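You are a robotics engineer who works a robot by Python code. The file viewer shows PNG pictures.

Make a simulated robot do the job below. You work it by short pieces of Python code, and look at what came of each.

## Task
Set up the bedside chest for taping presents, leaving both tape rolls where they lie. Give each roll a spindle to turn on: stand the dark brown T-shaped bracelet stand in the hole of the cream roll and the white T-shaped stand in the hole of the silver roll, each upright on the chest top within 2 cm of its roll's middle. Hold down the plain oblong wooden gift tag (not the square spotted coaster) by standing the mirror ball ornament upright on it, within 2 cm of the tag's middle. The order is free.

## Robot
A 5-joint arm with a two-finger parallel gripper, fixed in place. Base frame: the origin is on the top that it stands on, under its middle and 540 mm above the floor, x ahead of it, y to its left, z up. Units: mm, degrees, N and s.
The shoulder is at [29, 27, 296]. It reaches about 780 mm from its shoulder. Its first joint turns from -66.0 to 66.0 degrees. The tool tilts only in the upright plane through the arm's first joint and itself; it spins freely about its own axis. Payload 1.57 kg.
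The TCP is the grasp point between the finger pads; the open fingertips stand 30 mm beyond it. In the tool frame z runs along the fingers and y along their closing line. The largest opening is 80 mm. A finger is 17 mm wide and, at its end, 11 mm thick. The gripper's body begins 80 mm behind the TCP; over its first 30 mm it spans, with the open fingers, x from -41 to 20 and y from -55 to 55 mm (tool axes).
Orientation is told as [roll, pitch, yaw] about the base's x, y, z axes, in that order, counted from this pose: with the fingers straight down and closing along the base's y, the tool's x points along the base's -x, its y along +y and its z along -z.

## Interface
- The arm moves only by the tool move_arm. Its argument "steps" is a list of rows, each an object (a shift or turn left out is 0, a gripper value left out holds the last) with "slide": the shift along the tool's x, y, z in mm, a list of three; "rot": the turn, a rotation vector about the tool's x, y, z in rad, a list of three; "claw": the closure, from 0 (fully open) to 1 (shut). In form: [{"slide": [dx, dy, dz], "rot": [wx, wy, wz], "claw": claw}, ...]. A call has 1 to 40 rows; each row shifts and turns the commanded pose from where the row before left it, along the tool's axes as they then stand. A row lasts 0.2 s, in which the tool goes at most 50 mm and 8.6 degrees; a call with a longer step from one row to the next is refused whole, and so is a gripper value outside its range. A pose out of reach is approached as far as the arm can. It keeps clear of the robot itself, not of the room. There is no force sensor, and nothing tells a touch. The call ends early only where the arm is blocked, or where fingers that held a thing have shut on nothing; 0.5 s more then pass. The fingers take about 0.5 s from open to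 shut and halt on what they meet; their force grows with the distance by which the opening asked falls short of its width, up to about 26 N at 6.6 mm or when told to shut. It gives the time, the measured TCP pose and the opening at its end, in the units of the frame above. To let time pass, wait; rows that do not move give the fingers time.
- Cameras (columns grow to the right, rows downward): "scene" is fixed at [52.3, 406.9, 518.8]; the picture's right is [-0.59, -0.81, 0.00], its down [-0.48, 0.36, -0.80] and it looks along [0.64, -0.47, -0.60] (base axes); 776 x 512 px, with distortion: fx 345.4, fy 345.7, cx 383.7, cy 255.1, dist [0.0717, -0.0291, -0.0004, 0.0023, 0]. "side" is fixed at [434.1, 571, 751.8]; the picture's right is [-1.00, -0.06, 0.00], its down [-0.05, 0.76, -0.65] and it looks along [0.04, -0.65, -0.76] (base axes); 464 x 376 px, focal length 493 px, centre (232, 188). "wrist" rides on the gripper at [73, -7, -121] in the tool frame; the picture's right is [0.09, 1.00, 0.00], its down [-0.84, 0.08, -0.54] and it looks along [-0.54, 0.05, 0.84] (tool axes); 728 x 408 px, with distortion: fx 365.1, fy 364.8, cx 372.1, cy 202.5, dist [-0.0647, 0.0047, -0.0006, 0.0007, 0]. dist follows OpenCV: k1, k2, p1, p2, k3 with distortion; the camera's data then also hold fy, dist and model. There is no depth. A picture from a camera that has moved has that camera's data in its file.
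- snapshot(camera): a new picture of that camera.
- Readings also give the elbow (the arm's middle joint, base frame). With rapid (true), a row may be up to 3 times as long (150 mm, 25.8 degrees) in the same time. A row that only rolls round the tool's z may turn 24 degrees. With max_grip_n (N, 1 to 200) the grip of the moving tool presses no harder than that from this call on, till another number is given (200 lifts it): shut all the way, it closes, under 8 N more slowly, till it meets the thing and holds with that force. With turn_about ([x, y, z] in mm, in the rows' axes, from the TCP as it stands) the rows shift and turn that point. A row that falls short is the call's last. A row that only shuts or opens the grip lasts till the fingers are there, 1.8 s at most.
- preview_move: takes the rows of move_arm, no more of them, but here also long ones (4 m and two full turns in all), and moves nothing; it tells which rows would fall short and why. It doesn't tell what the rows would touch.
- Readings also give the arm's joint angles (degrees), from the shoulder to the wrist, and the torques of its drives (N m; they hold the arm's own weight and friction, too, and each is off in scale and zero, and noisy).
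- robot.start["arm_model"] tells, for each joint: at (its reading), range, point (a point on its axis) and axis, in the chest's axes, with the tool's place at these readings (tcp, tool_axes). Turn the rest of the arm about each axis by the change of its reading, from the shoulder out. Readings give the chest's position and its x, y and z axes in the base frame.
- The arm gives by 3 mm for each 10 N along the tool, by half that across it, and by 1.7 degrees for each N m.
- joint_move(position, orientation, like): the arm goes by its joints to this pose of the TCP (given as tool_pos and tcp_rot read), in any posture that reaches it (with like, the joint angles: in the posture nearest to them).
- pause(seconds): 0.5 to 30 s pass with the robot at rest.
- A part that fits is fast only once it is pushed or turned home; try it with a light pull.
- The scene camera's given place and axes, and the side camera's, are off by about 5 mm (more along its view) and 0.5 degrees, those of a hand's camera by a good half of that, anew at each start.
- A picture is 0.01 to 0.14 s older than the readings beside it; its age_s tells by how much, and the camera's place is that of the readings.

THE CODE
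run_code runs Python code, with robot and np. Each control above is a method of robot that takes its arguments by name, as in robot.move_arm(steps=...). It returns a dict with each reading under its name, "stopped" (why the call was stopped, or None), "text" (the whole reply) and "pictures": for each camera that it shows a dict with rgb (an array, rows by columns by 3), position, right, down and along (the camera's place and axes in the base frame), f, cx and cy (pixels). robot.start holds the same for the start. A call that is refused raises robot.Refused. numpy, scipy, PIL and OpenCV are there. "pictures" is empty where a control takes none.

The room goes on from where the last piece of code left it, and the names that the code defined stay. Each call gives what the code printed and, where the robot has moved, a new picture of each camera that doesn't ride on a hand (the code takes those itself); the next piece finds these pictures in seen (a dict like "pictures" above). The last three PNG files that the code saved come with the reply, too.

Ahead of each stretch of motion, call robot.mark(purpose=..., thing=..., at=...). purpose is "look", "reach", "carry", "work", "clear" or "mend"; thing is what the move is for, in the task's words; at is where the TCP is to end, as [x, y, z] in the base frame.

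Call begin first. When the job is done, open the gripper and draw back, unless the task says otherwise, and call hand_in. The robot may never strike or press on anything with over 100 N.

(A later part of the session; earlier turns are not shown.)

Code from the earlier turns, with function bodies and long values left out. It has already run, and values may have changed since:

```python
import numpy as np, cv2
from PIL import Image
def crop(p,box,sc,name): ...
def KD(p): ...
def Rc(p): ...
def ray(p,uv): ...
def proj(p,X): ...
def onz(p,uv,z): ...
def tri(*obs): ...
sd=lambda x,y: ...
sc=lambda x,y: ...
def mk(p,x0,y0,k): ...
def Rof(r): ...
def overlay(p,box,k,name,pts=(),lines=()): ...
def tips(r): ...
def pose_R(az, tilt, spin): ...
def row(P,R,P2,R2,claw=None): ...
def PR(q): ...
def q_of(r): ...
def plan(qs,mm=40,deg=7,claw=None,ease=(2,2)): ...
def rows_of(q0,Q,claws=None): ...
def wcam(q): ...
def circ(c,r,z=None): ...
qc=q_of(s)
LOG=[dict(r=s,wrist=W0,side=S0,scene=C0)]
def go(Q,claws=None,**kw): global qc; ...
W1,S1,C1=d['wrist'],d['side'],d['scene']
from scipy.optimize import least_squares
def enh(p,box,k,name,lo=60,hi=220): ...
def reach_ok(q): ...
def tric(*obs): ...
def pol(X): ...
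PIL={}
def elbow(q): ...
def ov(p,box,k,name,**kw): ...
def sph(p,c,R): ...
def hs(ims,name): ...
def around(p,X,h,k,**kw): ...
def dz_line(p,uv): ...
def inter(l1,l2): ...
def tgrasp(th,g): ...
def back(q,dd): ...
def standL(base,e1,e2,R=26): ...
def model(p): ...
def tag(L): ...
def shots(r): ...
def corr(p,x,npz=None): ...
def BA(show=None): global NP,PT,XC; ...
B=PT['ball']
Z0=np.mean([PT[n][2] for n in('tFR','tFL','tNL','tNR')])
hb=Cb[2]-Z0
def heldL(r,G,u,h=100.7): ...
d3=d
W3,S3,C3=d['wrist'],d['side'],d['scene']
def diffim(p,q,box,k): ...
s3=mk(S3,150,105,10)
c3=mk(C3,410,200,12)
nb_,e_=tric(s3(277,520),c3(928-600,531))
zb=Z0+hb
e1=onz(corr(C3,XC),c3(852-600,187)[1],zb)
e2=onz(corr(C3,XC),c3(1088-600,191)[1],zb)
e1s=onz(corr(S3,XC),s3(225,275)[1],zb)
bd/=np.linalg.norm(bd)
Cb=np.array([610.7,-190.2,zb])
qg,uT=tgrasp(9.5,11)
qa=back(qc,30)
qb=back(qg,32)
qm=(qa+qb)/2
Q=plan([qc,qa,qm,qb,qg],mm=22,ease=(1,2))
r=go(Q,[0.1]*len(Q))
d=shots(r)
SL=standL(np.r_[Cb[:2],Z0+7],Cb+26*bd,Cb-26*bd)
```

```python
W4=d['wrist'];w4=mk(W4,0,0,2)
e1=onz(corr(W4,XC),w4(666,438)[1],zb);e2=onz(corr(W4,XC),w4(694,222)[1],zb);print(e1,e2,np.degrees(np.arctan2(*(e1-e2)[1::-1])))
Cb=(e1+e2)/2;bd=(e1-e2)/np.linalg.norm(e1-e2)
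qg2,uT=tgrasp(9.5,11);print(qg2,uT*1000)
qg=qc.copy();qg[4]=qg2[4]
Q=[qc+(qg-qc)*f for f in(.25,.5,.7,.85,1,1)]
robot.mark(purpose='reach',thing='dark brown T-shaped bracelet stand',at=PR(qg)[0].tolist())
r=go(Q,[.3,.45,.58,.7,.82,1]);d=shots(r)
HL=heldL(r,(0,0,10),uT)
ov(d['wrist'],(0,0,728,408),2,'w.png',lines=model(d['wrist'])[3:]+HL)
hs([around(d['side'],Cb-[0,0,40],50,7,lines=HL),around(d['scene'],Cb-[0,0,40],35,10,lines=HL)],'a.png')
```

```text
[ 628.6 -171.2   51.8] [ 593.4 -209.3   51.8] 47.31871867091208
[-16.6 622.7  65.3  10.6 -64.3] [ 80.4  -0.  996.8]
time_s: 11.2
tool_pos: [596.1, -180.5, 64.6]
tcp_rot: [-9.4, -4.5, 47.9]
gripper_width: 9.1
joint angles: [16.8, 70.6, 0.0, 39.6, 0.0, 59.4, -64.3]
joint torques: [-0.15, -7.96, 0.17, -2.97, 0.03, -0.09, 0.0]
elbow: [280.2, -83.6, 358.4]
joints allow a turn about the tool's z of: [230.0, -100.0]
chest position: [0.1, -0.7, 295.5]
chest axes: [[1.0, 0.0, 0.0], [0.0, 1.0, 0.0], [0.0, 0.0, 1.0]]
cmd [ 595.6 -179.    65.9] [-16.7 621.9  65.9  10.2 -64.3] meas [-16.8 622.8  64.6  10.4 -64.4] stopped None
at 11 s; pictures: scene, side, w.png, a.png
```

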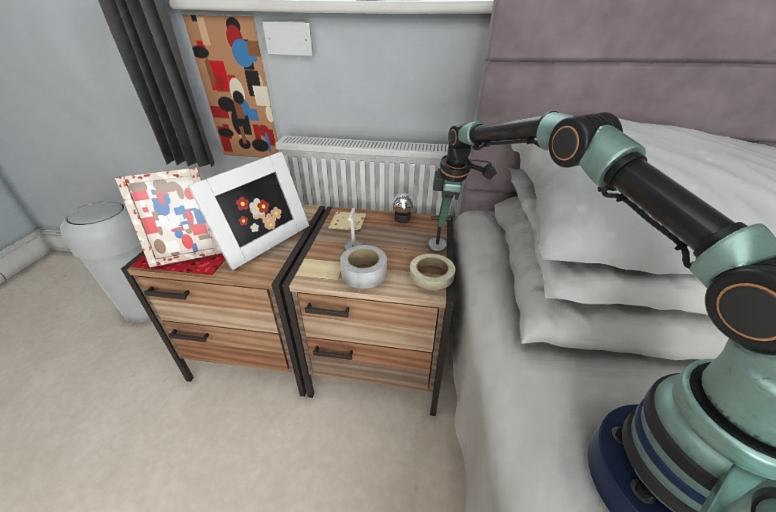

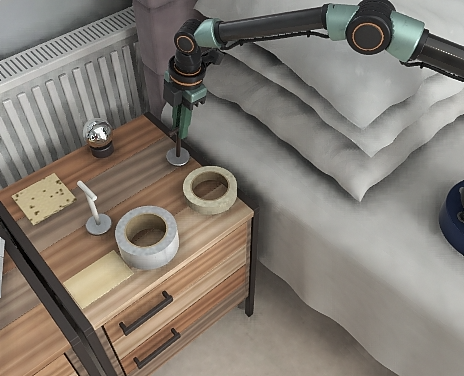

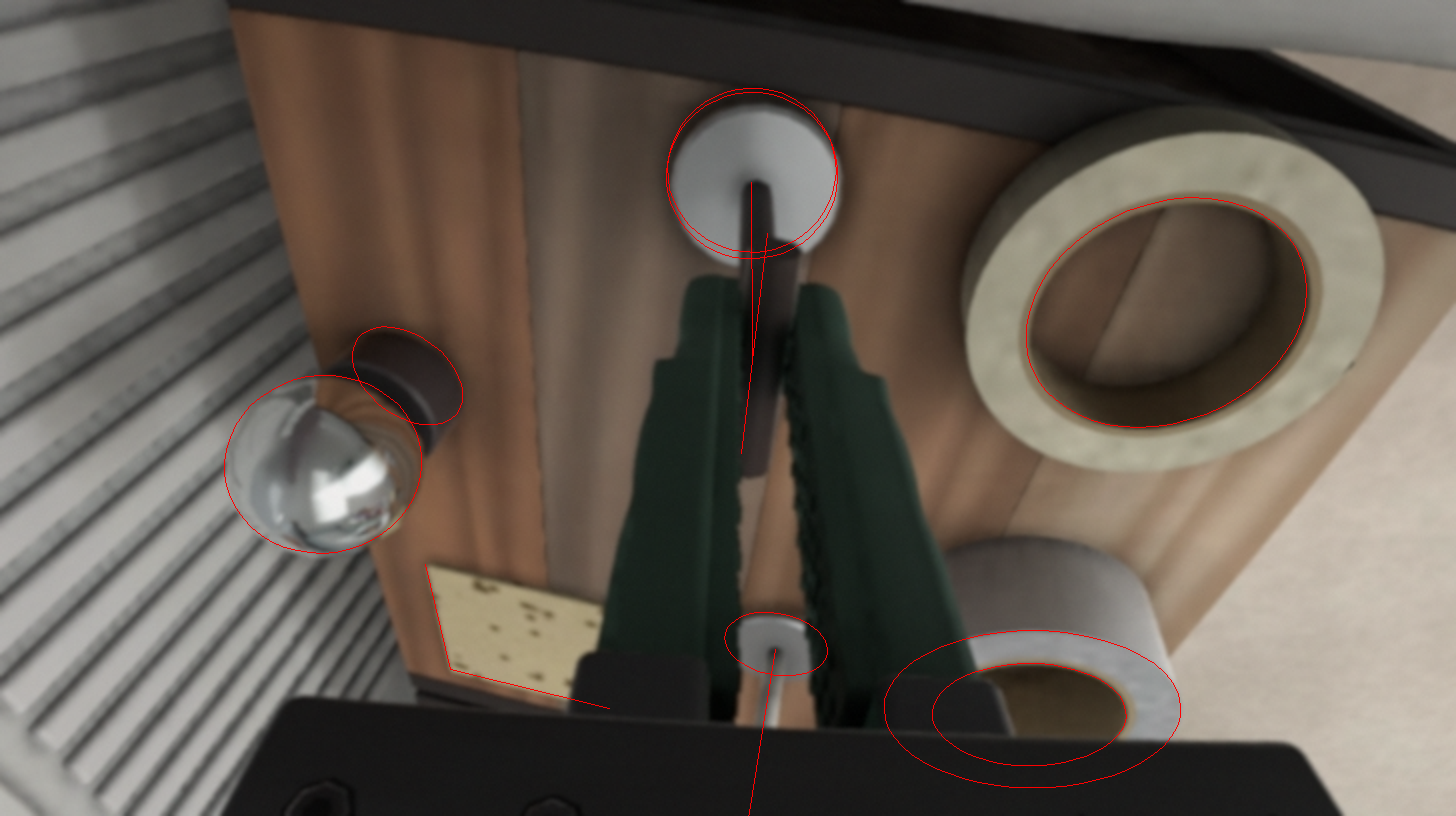

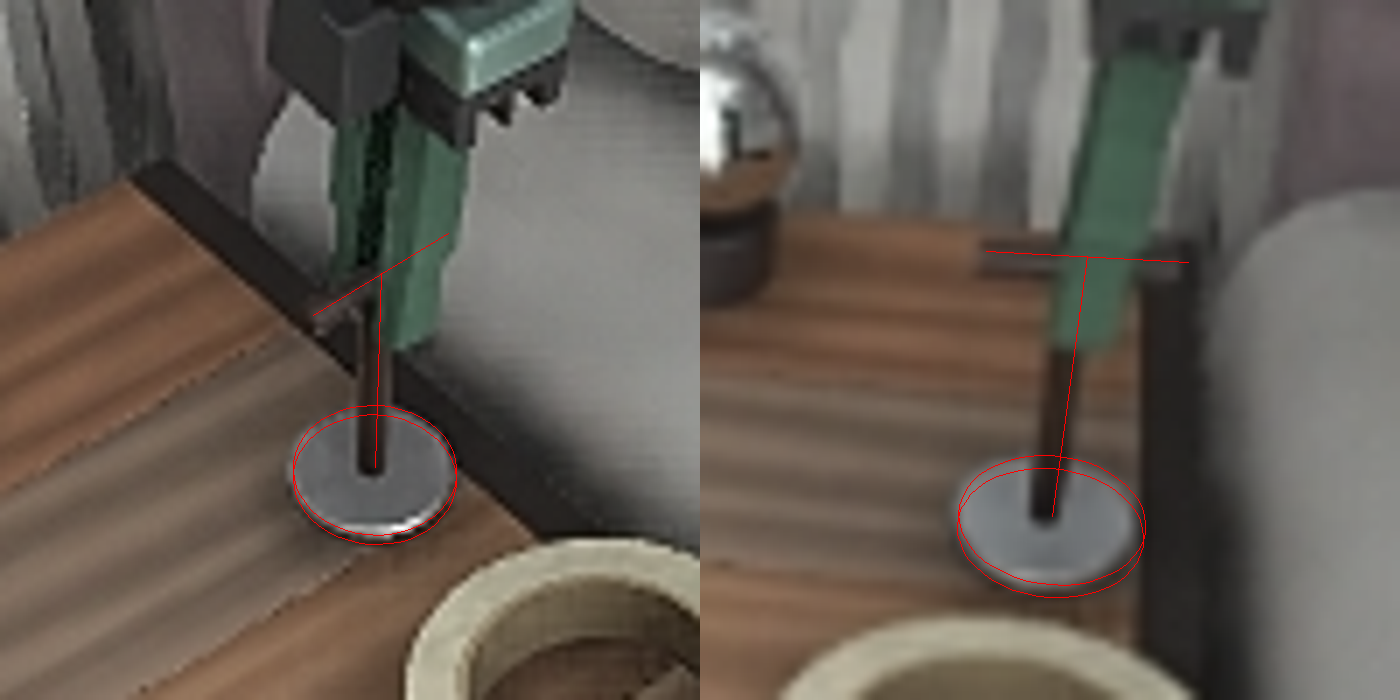

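```python
GT=np.array([-2.3,.5,10]);uT=np.array([.076,0,.997]);uT/=np.linalg.norm(uT);HB=100.7
def standpts(G,u,h):
    y=np.array([0,1.,0]);x=np.cross(y,u);x/=np.linalg.norm(x);y=np.cross(u,x);aa=np.linspace(0,2*np.pi,120)[:,None];c_=np.cos(aa)*x+np.sin(aa)*y
    disc=np.vstack([G+(h-k)*u+26*c_ for k in(0,2.5,5)])
    stem=np.vstack([G+k*u+4.6*c_[::8] for k in np.linspace(0,h-5,40)]+[G+k*x+4.6*u for k in np.linspace(-26,26,14)])
    fing=np.array([(a_,b_,c2) for a_ in(-9,0,9) for b_ in(-17,17) for c2 in np.linspace(-60,30,19)])
    return disc,stem,fing
def q_disc(xy,clear,t,sp=0):
    disc=standpts(GT,uT,HB)[0];dc=GT+(HB-2.5)*uT
    def f(v):
        P,R=PR([*v,t,sp]);return np.r_[(P+R@dc)[:2]-xy[:2],(P+disc@R.T)[:,2].min()-Z0-clear]
    a_=pol(np.r_[xy[:2],0]);return np.r_[least_squares(f,[a_[0],a_[1]-80,50]).x,t,sp]
def gaps(q,B):
    P,R=PR(q);disc,stem,fing=[P+p_@R.T for p_ in standpts(GT,uT,HB)]
    dr=np.hypot(*(disc-B)[:,:2].T)-25;dz=np.maximum(disc[:,2]-Z0-24,0);db=np.where(dz>0,np.hypot(np.maximum(dr,0),dz),dr);i=db.argmin()
    n=(B-disc[i])[:2];er=B[:2]/np.linalg.norm(B[:2]);phi=np.degrees(np.arctan2(n@[-er[1],er[0]],-n@er))
    sb=lambda p_:np.linalg.norm(p_-B,axis=1).min()-32.3
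    return dict(base=db[i],h=disc[i,2]-Z0,phi=phi,discball=sb(disc),stem=sb(stem),fing=sb(fing),table=disc[:,2].min()-Z0,elb=elbow(q)[0][1])
def fmt(g):return ' '.join(f'{k}={v:.1f}' for k,v in g.items())
def dirn(B,phi):
    er=B[:2]/np.linalg.norm(B[:2]);el=np.array([-er[1],er[0]]);return -er*np.cos(np.radians(phi))+el*np.sin(np.radians(phi))
def q_contact(B,phi,gap,clear,t,sp=0):
    n=dirn(B,phi);xy=B[:2]-50*n
    for _ in range(5):
        q=q_disc(xy,clear,t,sp);P,R=PR(q);disc=P+standpts(GT,uT,HB)[0]@R.T;disc=disc[disc[:,2]<disc[:,2].min()+22]
        sc_=disc[:,:2]@n;wt=np.exp((sc_-sc_.max())/.1);cp=wt@disc[:,:2]/wt.sum();xy=xy+(B[:2]-(25+gap)*n-cp)
    return q
for phi in(50,55,60,65,70,80):
    for t in(50,):
        q=q_contact(B,phi,0,3,t);print(phi,q,fmt(gaps(q,B)))
for sp in(-30,30): q=q_contact(B,65,0,3,50,sp);print(q,fmt(gaps(q,B)))
q=q_contact(B,68,0,3,52);print(q,fmt(gaps(q,B)))
qh=q.copy();qh[0]-=1.7;qh[2]+=14
Q=plan([qc,qc+[-.3,3,28,2,4],(-19.3,690,88,33,-22),qh],mm=30,deg=7.5)
for q in Q:print(q,fmt(gaps(q,B)))
```

```text
50 [-17.6 760.6  47.8  50.    0. ] base=-0.0 h=15.1 phi=49.6 discball=11.0 stem=3.3 fing=9.9 table=3.0 elb=245.2
55 [-17.7 757.7  47.8  50.    0. ] base=-0.0 h=15.9 phi=55.6 discball=10.1 stem=5.9 fing=13.0 table=3.0 elb=245.0
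60 [-17.9 754.7  47.8  50.    0. ] base=-0.0 h=17.7 phi=59.1 discball=9.2 stem=8.2 fing=16.1 table=3.0 elb=266.4
65 [-18.  751.6  47.8  50.    0. ] base=-0.0 h=18.6 phi=64.8 discball=8.4 stem=10.4 fing=18.8 table=3.0 elb=280.6
70 [-18.1 748.5  47.8  50.    0. ] base=-0.0 h=19.5 phi=70.4 discball=7.6 stem=12.3 fing=21.6 table=3.0 elb=290.7
80 [-18.3 742.   47.8  50.    0. ] base=-0.0 h=22.4 phi=79.1 discball=6.2 stem=15.6 fing=26.9 table=3.0 elb=306.3
[-17.8 750.7  47.6  50.  -30. ] base=-0.0 h=18.1 phi=64.6 discball=8.7 stem=9.4 fing=17.6 table=3.0 elb=283.7
[-18.2 751.4  47.2  50.   30. ] base=-0.0 h=19.2 phi=65.3 discball=7.8 stem=11.6 fing=19.1 table=3.0 elb=280.5
[-18.1 746.9  45.5  52.    0. ] base=-0.0 h=19.8 phi=67.7 discball=7.3 stem=11.9 fing=21.4 table=3.0 elb=298.4
[-16.8 622.5  75.   10.7 -63.4] base=124.2 h=18.4 phi=170.7 discball=121.1 stem=142.1 fing=140.2 table=10.5 elb=365.1
[-17.  624.4  92.9  11.9 -61. ] base=121.4 h=37.0 phi=170.2 discball=114.7 stem=136.3 fing=143.8 table=28.3 elb=377.4
[-17.4 630.8  93.7  14.8 -55.1] base=111.9 h=39.8 phi=168.0 discball=104.5 stem=126.2 fing=139.1 table=29.2 elb=383.7
[-17.8 639.2  93.2  17.7 -49.3] base=100.9 h=41.5 phi=165.1 discball=93.0 stem=114.8 fing=132.9 table=28.9 elb=385.1
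[-18.2 648.8  92.5  20.7 -43.4] base=89.4 h=43.0 phi=162.1 discball=80.8 stem=102.7 fing=126.4 table=28.7 elb=384.4
[-18.6 659.2  91.6  23.7 -37.6] base=77.9 h=44.5 phi=158.3 discball=68.4 stem=90.4 fing=119.9 table=28.5 elb=382.2
[-18.9 670.1  90.5  26.9 -31.8] base=66.7 h=46.0 phi=153.4 discball=56.1 stem=78.1 fing=112.6 table=28.4 elb=379.0
[-19.2 681.5  89.1  30.3 -26.1] base=56.2 h=47.2 phi=148.0 discball=44.0 stem=66.0 fing=101.0 table=28.6 elb=374.9
[-19.3 693.3  87.4  34.1 -20.5] base=46.5 h=47.0 phi=142.8 discball=32.5 stem=54.5 fing=89.7 table=28.9 elb=370.2
[-19.5 705.7  83.1  38.2 -15.1] base=36.9 h=44.0 phi=134.4 discball=22.6 stem=44.6 fing=77.9 table=27.4 elb=362.6
[-19.6 718.9  76.5  42.6  -9.9] base=28.3 h=39.3 phi=119.9 discball=16.3 stem=37.8 fing=65.6 table=24.3 elb=350.8
[-19.7 732.6  68.3  47.2  -4.9] base=23.2 h=34.1 phi=99.3 discball=14.5 stem=35.1 fing=53.9 table=20.5 elb=334.2
[-19.8 742.1  62.5  50.4  -1.6] base=23.5 h=30.7 phi=84.4 discball=16.9 stem=34.5 fing=46.6 table=18.1 elb=319.7
[-19.8 746.9  59.5  52.    0. ] base=24.9 h=31.2 phi=79.0 discball=19.1 stem=34.5 fing=42.8 table=17.0 elb=311.3
at 11 s; pictures: none, as the robot has not moved
```

```python
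from scipy.spatial import ConvexHull
t0=PIL['top'];eA=(PIL['far']-t0);eA[2]=0;eA/=np.linalg.norm(eA);eB=np.array([eA[1],-eA[0],0])
pp=[t0,PIL['far'],PIL['mid'],PIL['low'],t0+650*eB,PIL['far']+650*eB,t0+[0,0,-150]+650*eB,PIL['far']+[0,0,-180],t0+230*eA+300*eB+[0,0,125]]
for n in('m1','m2','m3'):
    v=PIL[n]-t0;print(n,v@eA,v@eB,v[2]);pp+=[PIL[n],t0+(v@eB)*eA+(v@eA)*eB+[0,0,v[2]]]
    pp+=[t0+(450-v@eA)*eA+(v@eB)*eB+[0,0,v[2]+25]]
HU=ConvexHull(np.array(pp)).equations
def pillow(q):
    E,Wr,_=elbow(q);Sh=np.array([40,295.5]);a_=np.radians(q[0]);out=[]
    for A_,B_,rad in((Sh,E,36),(E,Wr,32)):
        L=A_+np.linspace(0,1,30)[:,None]*(B_-A_);X=np.c_[L[:,0]*np.cos(a_),L[:,0]*np.sin(a_),L[:,1]];out.append((X@HU[:,:3].T+HU[:,3]).max(1).min()-rad)
    X=np.array([E[0]*np.cos(a_)+30*np.sin(a_),E[0]*np.sin(a_)-30*np.cos(a_),E[1]-31]);out.append((HU[:,:3]@X+HU[:,3]).max())
    return round(min(out),1)
for phi in(60,68,75):
  for t in(52,55,58,61,64):
    q=q_contact(B,phi,0,3,t);print(phi,q,fmt(gaps(q,B)),pillow(q))
```

```text
m1 66.79354068233808 54.174467446545776 58.400000000000006
m2 27.52731524040576 90.17021079966113 38.30000000000001
m3 102.39077337973984 96.97922213906833 86.20000000000002
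60 [-17.9 751.7  45.5  52.    0. ] base=-0.0 h=17.9 phi=59.7 discball=8.5 stem=8.6 fing=16.9 table=3.0 elb=286.1 21.3
60 [-17.9 747.5  41.9  55.    0. ] base=-0.0 h=18.3 phi=60.6 discball=7.5 stem=9.2 fing=18.4 table=3.0 elb=298.9 30.8
60 [-17.9 743.5  38.1  58.    0. ] base=-0.0 h=19.6 phi=59.4 discball=6.5 stem=9.8 fing=19.9 table=3.0 elb=304.4 26.9
60 [-17.9 739.7  34.   61.    0. ] base=-0.0 h=19.9 phi=60.3 discball=5.5 stem=10.5 fing=21.5 table=3.0 elb=305.8 21.7
60 [-18.  736.2  29.8  64.    0. ] base=-0.0 h=21.3 phi=59.4 discball=4.6 stem=11.2 fing=23.1 table=3.0 elb=304.0 16.3
68 [-18.1 746.9  45.5  52.    0. ] base=-0.0 h=19.8 phi=67.7 discball=7.3 stem=11.9 fing=21.4 table=3.0 elb=298.4 29.8
68 [-18.1 742.8  41.9  55.    0. ] base=-0.0 h=20.3 phi=68.4 discball=6.3 stem=12.4 fing=22.9 table=3.0 elb=307.5 32.3
68 [-18.1 739.   38.1  58.    0. ] base=-0.0 h=21.7 phi=67.1 discball=5.4 stem=13.0 fing=24.4 table=3.0 elb=311.4 27.2
68 [-18.1 735.4  34.   61.    0. ] base=-0.0 h=22.1 phi=67.7 discball=4.6 stem=13.5 fing=25.9 table=3.0 elb=311.7 20.9
68 [-18.1 732.1  29.8  64.    0. ] base=-0.0 h=22.4 phi=68.3 discball=3.8 stem=14.0 fing=27.5 table=3.0 elb=309.2 15.0
75 [-18.2 742.5  45.5  52.    0. ] base=-0.0 h=21.8 phi=74.0 discball=6.3 stem=14.3 fing=25.2 table=3.0 elb=307.4 37.0
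75 [-18.2 738.6  41.9  55.    0. ] base=-0.0 h=22.3 phi=74.5 discball=5.4 stem=14.8 fing=26.7 table=3.0 elb=314.4 32.4
75 [-18.2 734.9  38.1  58.    0. ] base=-0.0 h=22.8 phi=75.0 discball=4.6 stem=15.2 fing=28.2 table=3.0 elb=317.1 26.5
75 [-18.2 731.7  34.   61.    0. ] base=-0.0 h=23.2 phi=74.9 discball=3.8 stem=15.5 fing=29.5 table=3.0 elb=316.4 20.8
75 [-18.2 728.6  29.8  64.    0. ] base=-0.0 h=23.5 phi=75.2 discball=3.1 stem=15.9 fing=31.0 table=3.0 elb=313.3 15.1
at 11 s; pictures: none, as the robot has not moved
```

```python
qk=q_contact(B,68,0,3,54)
qh=qk.copy();qh[0]-=1.4;qh[2]+=15;qh[1]-=2
Q=plan([qc,qc+[-.3,4,28,2,4],(-19.2,690,88,34,-22),qh],mm=28,deg=7.5,ease=(1,3))
for q in Q:print(q,fmt(gaps(q,B)),pillow(q))
assert min(pillow(q) for q in Q)>25
robot.mark(purpose='reach',thing='mirror ball ornament (with the foot of the dark brown stand)',at=PR(qh)[0].tolist())
r=go(Q);d=shots(r)
def view(d,X,extra=(),hs_=(45,8,30,12)):
    r=d['r'];M=lambda p:[sph(p,B,32.3),circ(B,25,Z0),circ(B,25,Z0+24)]+list(extra)
    ov(d['wrist'],(0,0,728,408),2,'w.png',lines=M(d['wrist']))
    hs([around(d['side'],X,hs_[0],hs_[1],lines=M(d['side'])),around(d['scene'],X,hs_[2],hs_[3],lines=M(d['scene']))],'a.png')
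view(d,B+[-20,-30,0],heldL(r,GT,uT))
```

```text
[-16.8 623.1  78.8  10.9 -63. ] base=123.3 h=22.3 phi=170.9 discball=119.5 stem=140.7 fing=140.6 table=14.4 elb=366.9 92.4
[-17.2 628.3  93.8  13.3 -58.3] base=116.1 h=38.9 phi=169.0 discball=108.9 stem=130.6 fing=140.9 table=29.3 elb=379.1 100.1
[-17.6 636.5  93.5  16.3 -52.4] base=104.9 h=40.7 phi=166.2 discball=97.1 stem=118.9 fing=134.5 table=29.0 elb=382.2 101.7
[-18.  645.7  92.9  19.4 -46.5] base=93.2 h=42.4 phi=163.5 discball=84.9 stem=106.9 fing=128.0 table=28.8 elb=383.1 101.7
[-18.4 655.5  92.1  22.5 -40.6] base=81.7 h=44.1 phi=160.0 discball=72.5 stem=94.4 fing=121.7 table=28.6 elb=382.7 98.2
[-18.7 665.8  91.1  25.8 -34.8] base=70.5 h=45.9 phi=155.6 discball=60.2 stem=82.2 fing=115.6 table=28.6 elb=381.2 93.6
[-19.  676.5  89.9  29.3 -29. ] base=59.9 h=47.3 phi=151.0 discball=48.0 stem=70.0 fing=105.8 table=28.8 elb=379.0 88.6
[-19.2 687.5  88.4  33.1 -23.2] base=50.0 h=48.1 phi=146.0 discball=36.1 stem=58.2 fing=94.7 table=29.3 elb=375.9 83.1
[-19.3 698.9  85.5  37.3 -17.7] base=40.5 h=46.9 phi=140.0 discball=24.8 stem=46.8 fing=83.3 table=29.2 elb=371.1 76.8
[-19.4 710.8  79.7  41.8 -12.4] base=31.0 h=42.4 phi=129.9 discball=15.9 stem=37.8 fing=71.3 table=26.8 elb=362.8 67.5
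[-19.4 723.1  71.8  46.5  -7.3] base=23.0 h=36.8 phi=113.3 discball=11.2 stem=32.7 fing=59.3 table=23.3 elb=350.1 55.2
[-19.5 732.5  65.1  50.2  -3.6] base=20.0 h=33.3 phi=96.2 discball=10.9 stem=31.0 fing=50.7 table=20.5 elb=337.6 45.0
[-19.5 738.9  60.5  52.7  -1.2] base=20.1 h=31.0 phi=84.6 discball=12.6 stem=30.5 fing=45.0 table=18.8 elb=327.5 38.3
[-19.5 742.1  58.2  54.    0. ] base=20.9 h=29.9 phi=79.1 discball=14.0 stem=30.3 fing=42.1 table=18.0 elb=321.8 34.8
time_s: 14.5
tool_pos: [699.3, -249.3, 57.1]
tcp_rot: [-0.3, -53.9, -19.4]
gripper_width: 9.1
joint angles: [19.6, 79.1, 0.0, 42.4, 0.0, 4.6, -0.1]
joint torques: [-0.62, -10.0, 0.11, -4.98, -0.01, -0.9, 0.08]
elbow: [279.0, -98.5, 319.9]
joints allow a turn about the tool's z of: [170.0, -170.0]
chest position: [0.1, -0.7, 295.5]
chest axes: [[1.0, 0.0, 0.0], [0.0, 1.0, 0.0], [0.0, 0.0, 1.0]]
cmd [ 699.6 -247.6   58.2] [-19.5 742.1  58.2  54.    0. ] meas [-19.6 742.4  57.1  53.9  -0.1] stopped None
at 14 s; pictures: scene, side, w.png, a.png
```

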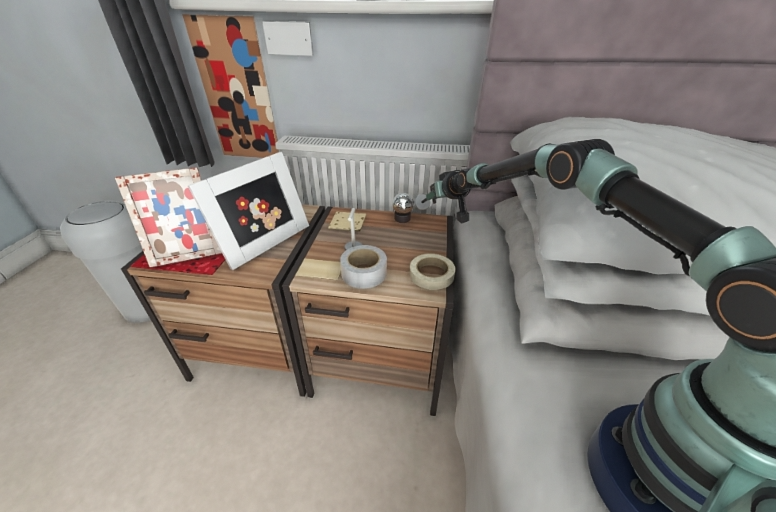

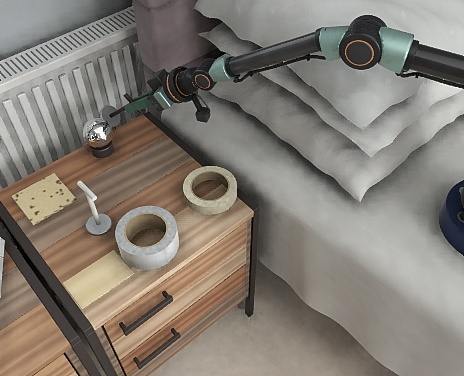

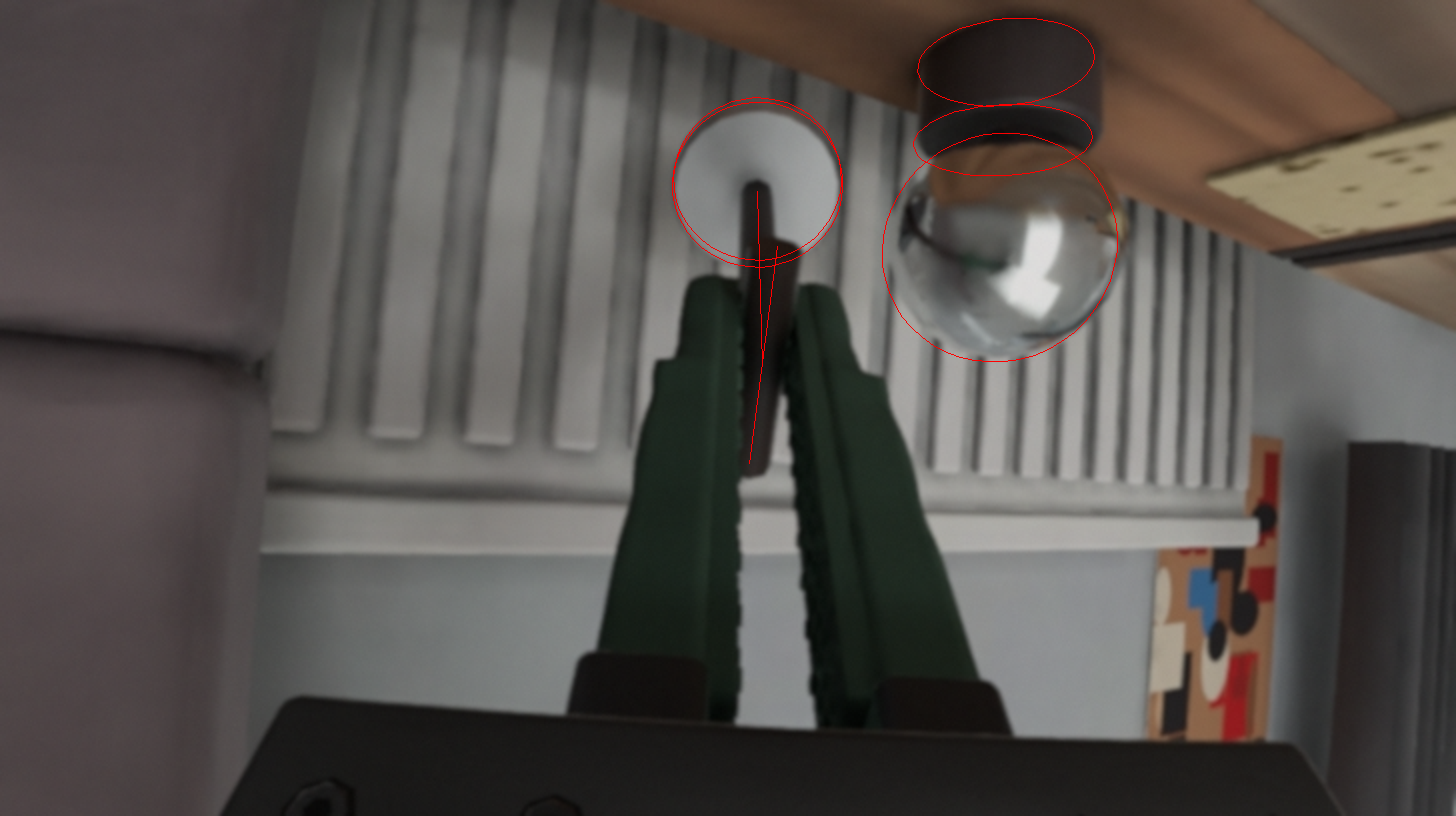

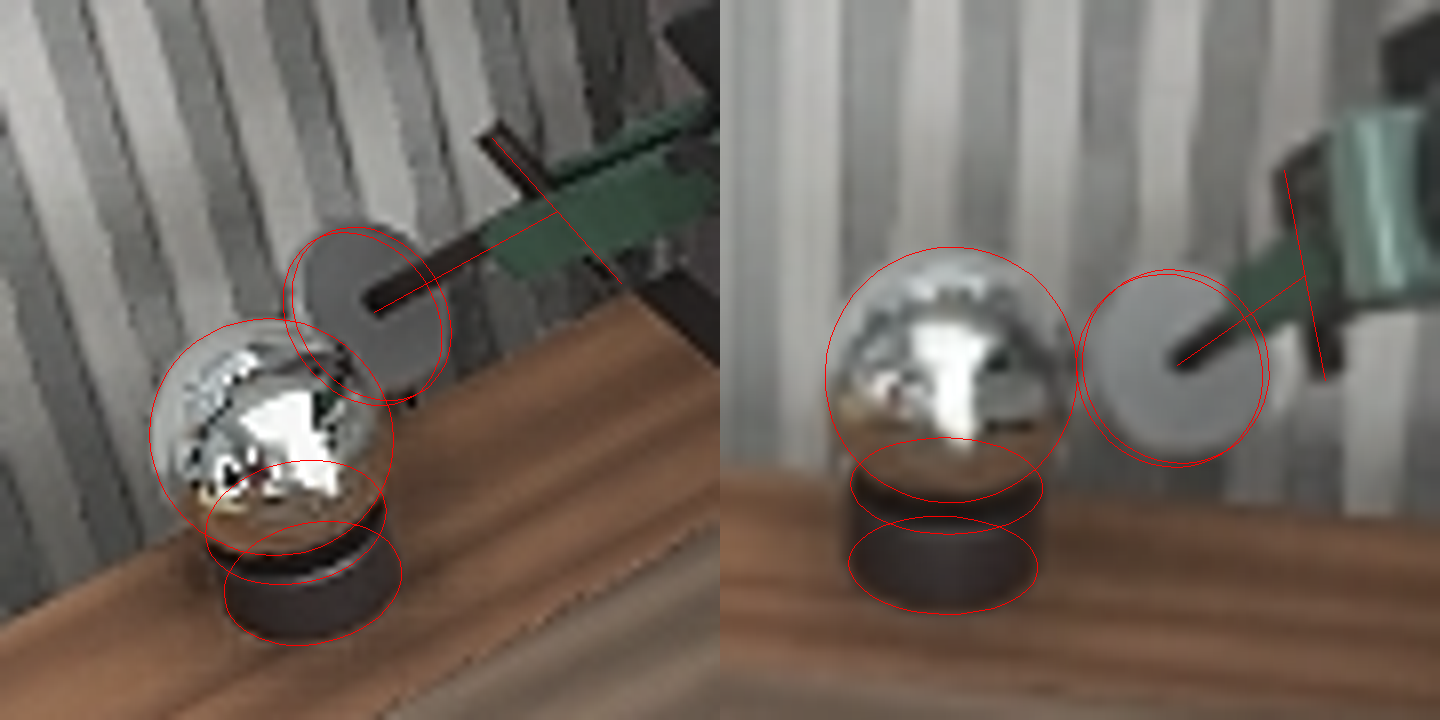

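```python
B=B+[.3,1,0]
qk=q_contact(B,65,0,3.5,54);n=dirn(B,66)
def disc_xy(q):
    P,R=PR(q);return (P+R@(GT+(HB-2.5)*uT))[:2]
x0=disc_xy(qk)
way=[qc,q_disc(x0-8*n,4,54)]+[q_disc(x0+k*n,3.5,54) for k in(0,20,40)]
Q=plan(way,mm=8,ease=(0,1));print(len(Q),min(pillow(q) for q in Q),[fmt(gaps(q,B)) for q in Q[:4]])
robot.mark(purpose='work',thing='mirror ball ornament (slide it into reach)',at=PR(Q[-1])[0].tolist())
r=go(Q);d=shots(r)
B0=B.copy();B=B+np.r_[40*n,0]
view(d,B+[-20,-30,0],heldL(r,GT,uT))
```

```text
9 26.7 ['base=18.2 h=28.4 phi=76.5 discball=15.7 stem=28.1 fing=35.7 table=12.3 elb=309.3', 'base=13.6 h=23.9 phi=69.1 discball=15.3 stem=23.1 fing=28.6 table=6.8 elb=298.9', 'base=6.7 h=20.0 phi=64.9 discball=11.8 stem=15.9 fing=22.2 table=3.8 elb=295.4', 'base=-1.8 h=19.6 phi=65.9 discball=5.5 stem=9.7 fing=20.7 table=3.5 elb=303.7']
time_s: 17.2
tool_pos: [700.5, -194.7, 41.9]
tcp_rot: [0.0, -54.0, -15.5]
gripper_width: 9.1
joint angles: [15.5, 77.2, 0.0, 49.3, 0.0, -0.6, 0.0]
joint torques: [-0.53, -9.78, 0.12, -4.37, 0.02, -0.81, 0.03]
elbow: [286.3, -80.2, 333.6]
joints allow a turn about the tool's z of: [170.0, -170.0]
chest position: [0.1, -0.7, 295.5]
chest axes: [[1.0, 0.0, 0.0], [0.0, 1.0, 0.0], [0.0, 0.0, 1.0]]
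cmd [ 702.1 -194.    43.7] [-15.4 728.4  43.7  54.    0. ] meas [-15.5 727.1  41.9  54.   -0. ] stopped None
at 17 s; pictures: scene, side, w.png, a.png
```

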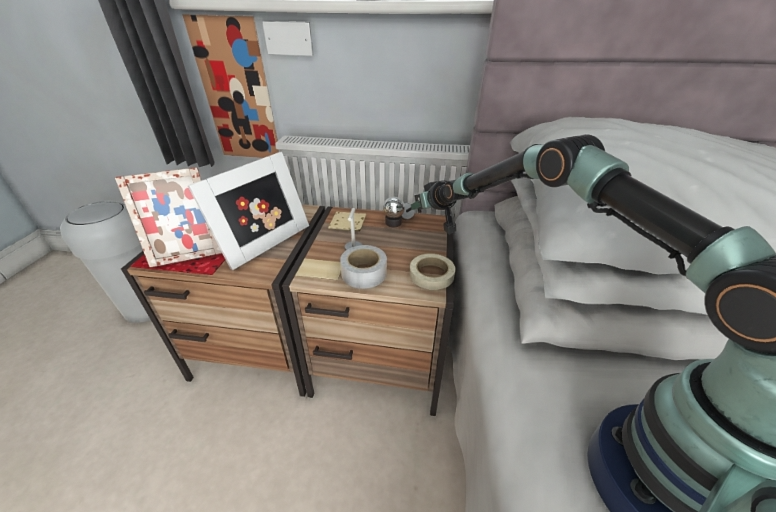

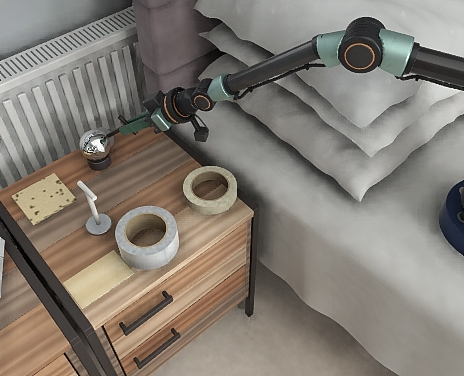

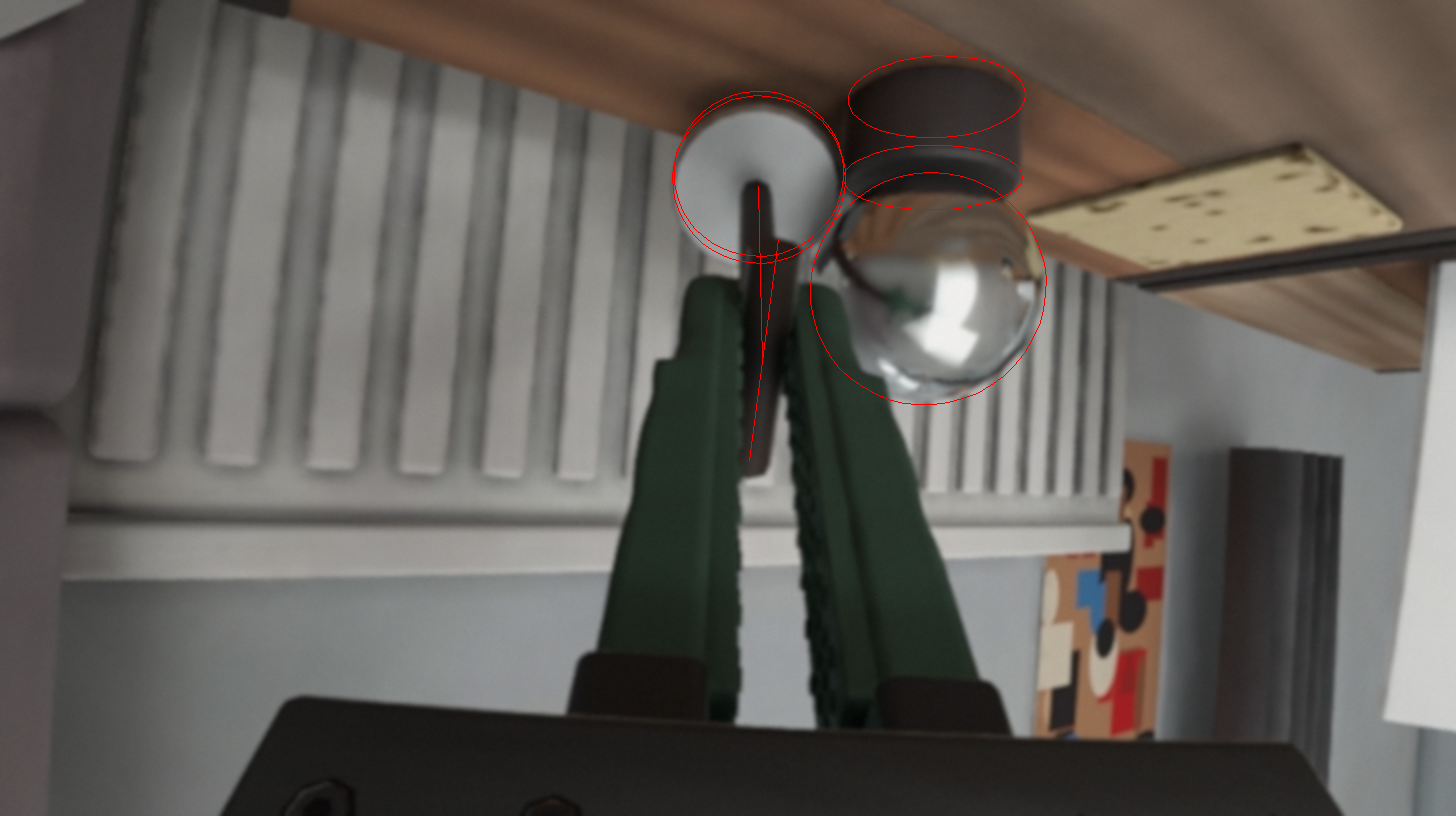

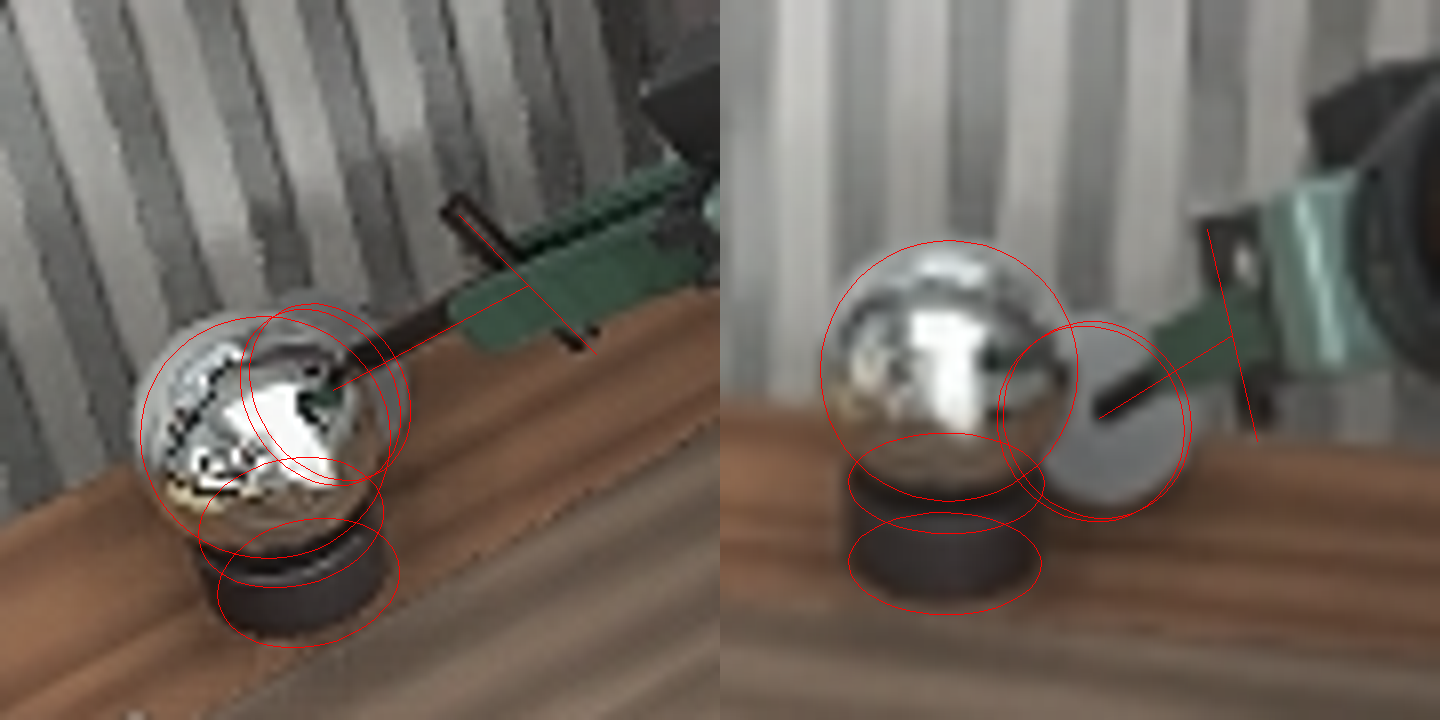

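```python
from scipy.ndimage import map_coordinates, gaussian_filter
from scipy.optimize import minimize
def locate(d,guess,z=None,cams=('side','scene'),rng=10):
    z=Z0 if z is None else z;ps=[corr(d[c_],XC) for c_ in cams];ims=[gaussian_filter(np.log(p['rgb'][:,:,0].astype(float)+10),.5) for p in ps]
    def sc_(xy):
        tot=0
        for p,im in zip(ps,ims):
            a0=np.arctan2(*(p['position'][:2]-xy)[::-1]);aa=a0+np.r_[[-np.pi/2]*5,np.linspace(-np.pi/2,np.pi/2,21),[np.pi/2]*5];zz=np.r_[np.linspace(20,4,5),np.zeros(21),np.linspace(4,20,5)]+z
            U=proj(p,np.c_[xy[0]+25*np.cos(aa),xy[1]+25*np.sin(aa),zz]);T_=np.gradient(U,axis=0);N=np.c_[T_[:,1],-T_[:,0]];N/=np.linalg.norm(N,axis=1)[:,None]
            N*=np.sign(((U-U.mean(0))*N).sum(1))[:,None]
            tot+=(map_coordinates(im,(U+.7*N).T[::-1],order=1)-map_coordinates(im,(U-.7*N).T[::-1],order=1)).mean()
        return -tot
    g=min(([guess[0]+i,guess[1]+j] for i in np.arange(-rng,rng+1,2.) for j in np.arange(-rng,rng+1,2.)),key=lambda v:sc_(np.array(v)))
    return minimize(sc_,g,method='Nelder-Mead',options=dict(initial_simplex=np.array(g)+np.array([[0,0],[1,0],[0,1.]]),xatol=.05)).x
o=locate(LOG[-2],B0);nw=locate(d,B);print(B0,o,B,nw)
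B=np.r_[nw,B[2]];print(pol(B),fmt(gaps(q_of(r),B)),'|',fmt(gaps(qc,B)))
view(d,B+[-20,-30,0],heldL(r,GT,uT))
```

```text
[ 785.9 -205.3    7.2] [ 786.7 -207.1] [ 779.4 -165.8    7.2] [ 783.9 -169.1]
[-12.2 802.    7.2] base=-3.3 h=20.9 phi=78.7 discball=3.7 stem=13.1 fing=26.2 table=1.7 elb=330.3 | base=-4.1 h=22.7 phi=74.3 discball=2.4 stem=11.2 fing=25.4 table=3.5 elb=330.0
at 17 s; pictures: w.png, a.png
```

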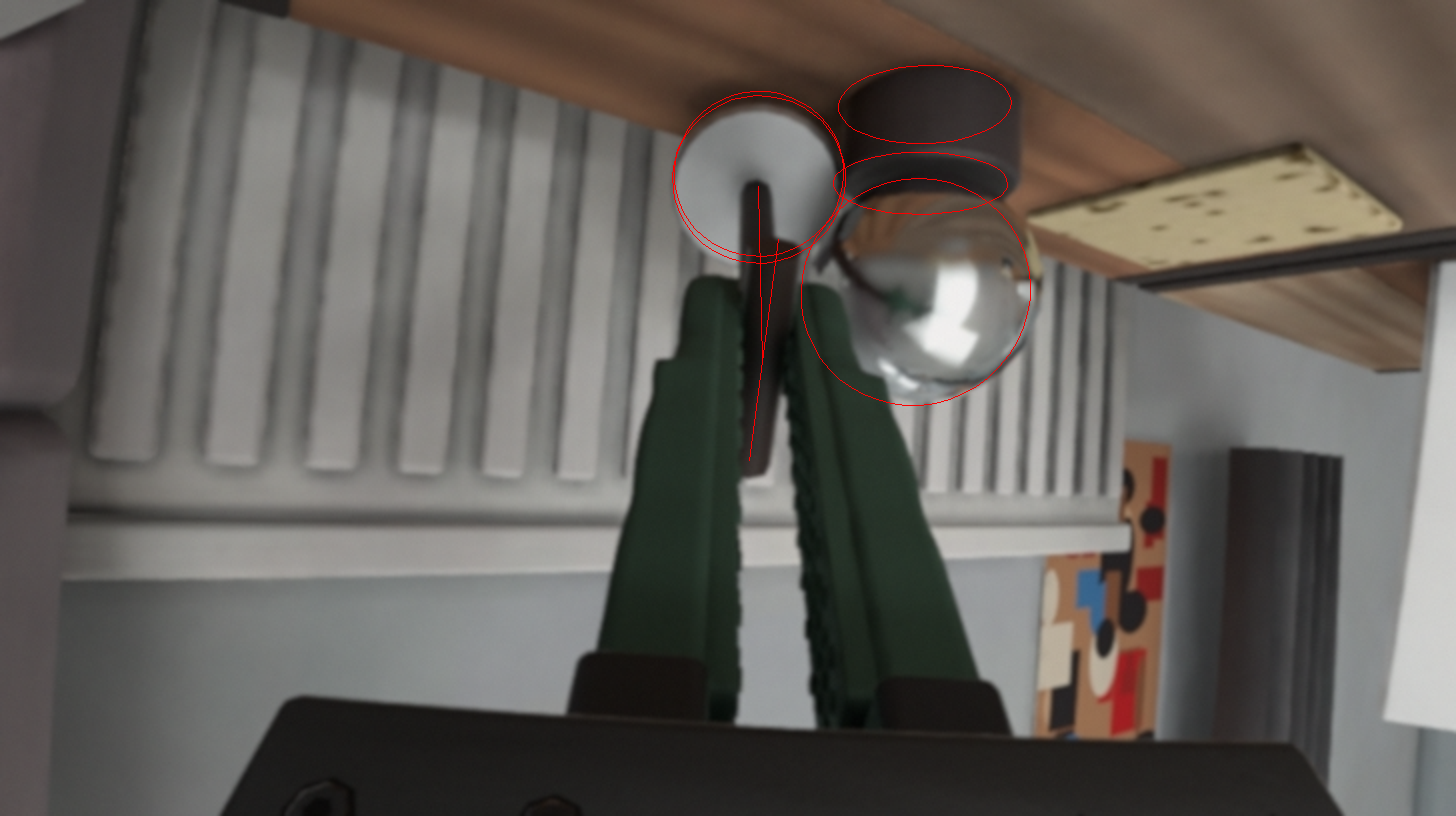

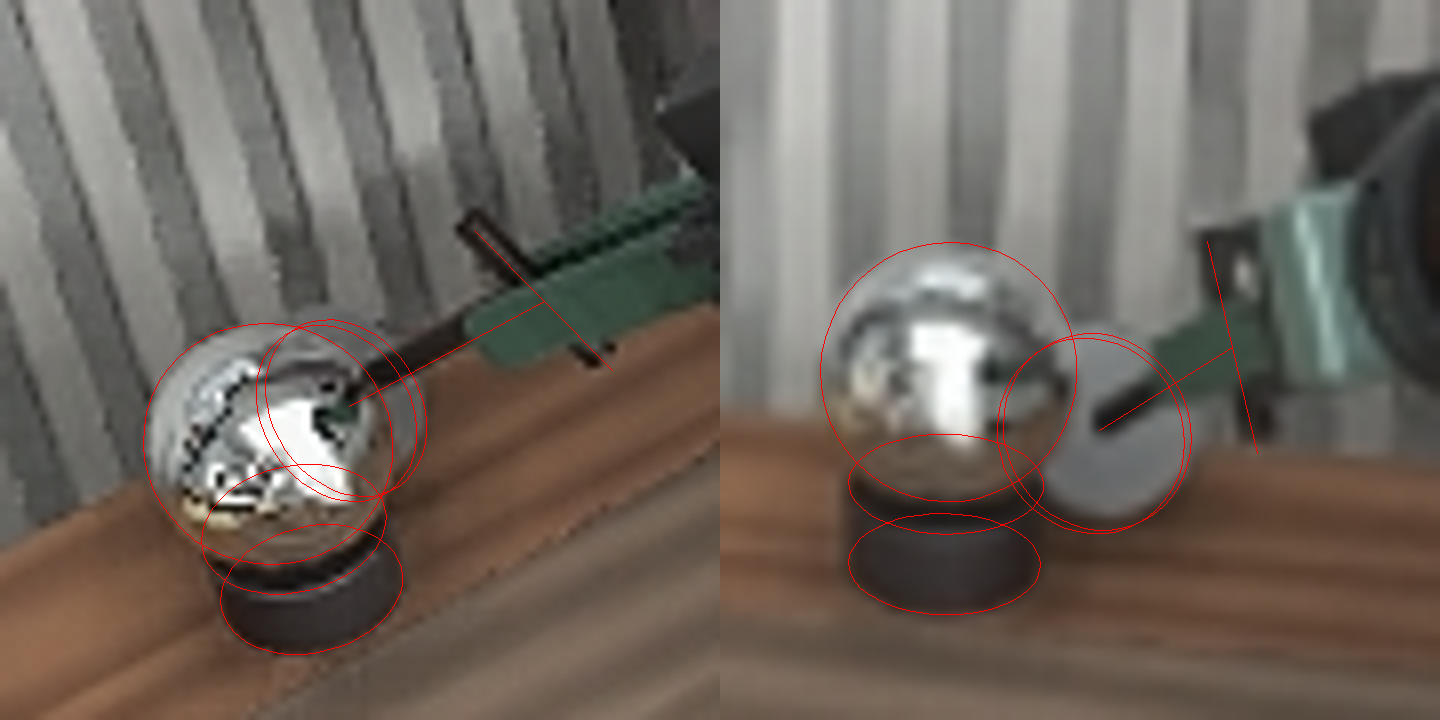

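```python
BIAS=B0[:2]-o
B=np.r_[nw+BIAS,B[2]]
qk=q_contact(B,56,-1,4.5,54);n=dirn(B,56);er=B[:2]/np.linalg.norm(B[:2])
x0=disc_xy(qk)+1.3*er
xm=disc_xy(q_contact(B,64,0,4.5,54))+er
print(disc_xy(qc),xm,x0)
way=[qc,q_disc(xm,4,54)]+[q_disc(x0+k*n,4.5,54) for k in(-1.5,20,42)]
Q=np.vstack([way[1],way[2],plan(way[2:],mm=8,ease=(1,1))]);print(len(Q),min(pillow(q) for q in Q));[print(q,fmt(gaps(q,B))) for q in Q[:4]]
robot.mark(purpose='work',thing='mirror ball ornament (slide it into reach)',at=PR(Q[-1])[0].tolist())
r=go(Q);d=shots(r)
Bp=B.copy();B=np.r_[locate(d,B[:2]+42*n,rng=14)+BIAS,B[2]];print(B,B-Bp,42*n,pol(B),fmt(gaps(q_of(r),B)))
view(d,B+[-20,-30,0],heldL(r,GT,uT))
```

```text
[ 783.5 -216. ] [ 791.1 -217.4] [ 796.3 -214.8]
9 49.3
[-15.4 736.1  44.2  54.    0. ] base=0.4 h=20.1 phi=62.2 discball=7.1 stem=10.3 fing=19.9 table=4.0 elb=319.5
[-15.2 741.4  44.7  54.    0. ] base=1.2 h=18.7 phi=53.8 discball=8.7 stem=7.1 fing=15.4 table=4.5 elb=311.5
[-15.  739.2  44.7  54.    0. ] base=-2.4 h=18.7 phi=53.7 discball=6.0 stem=4.6 fing=15.5 table=4.5 elb=315.1
[-14.6 734.9  44.7  54.    0. ] base=-9.7 h=18.7 phi=53.2 discball=1.0 stem=-0.1 fing=16.2 table=4.5 elb=321.8
time_s: 19.3
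tool_pos: [697.9, -159.1, 42.7]
tcp_rot: [0.1, -53.9, -13.0]
gripper_width: 9.1
joint angles: [12.8, 73.9, 0.0, 55.6, 0.0, -3.3, 0.1]
joint torques: [-0.7, -9.95, 0.1, -4.25, 0.01, -0.76, 0.09]
elbow: [286.2, -62.5, 342.7]
joints allow a turn about the tool's z of: [170.0, -170.0]
chest position: [0.1, -0.7, 295.5]
chest axes: [[1.0, 0.0, 0.0], [0.0, 1.0, 0.0], [0.0, 0.0, 1.0]]
cmd [ 698.3 -157.8   44.7] [-12.7 715.9  44.7  54.    0. ] meas [-12.8 715.8  42.7  53.9   0.1] stopped None
[ 769.  -128.7    7.2] [-14.2  38.6   0. ] [-15.7  39. ] [ -9.5 779.7   7.2] base=-0.2 h=17.6 phi=61.6 discball=8.0 stem=9.3 fing=18.0 table=2.4 elb=344.4
at 19 s; pictures: scene, side, w.png, a.png
```

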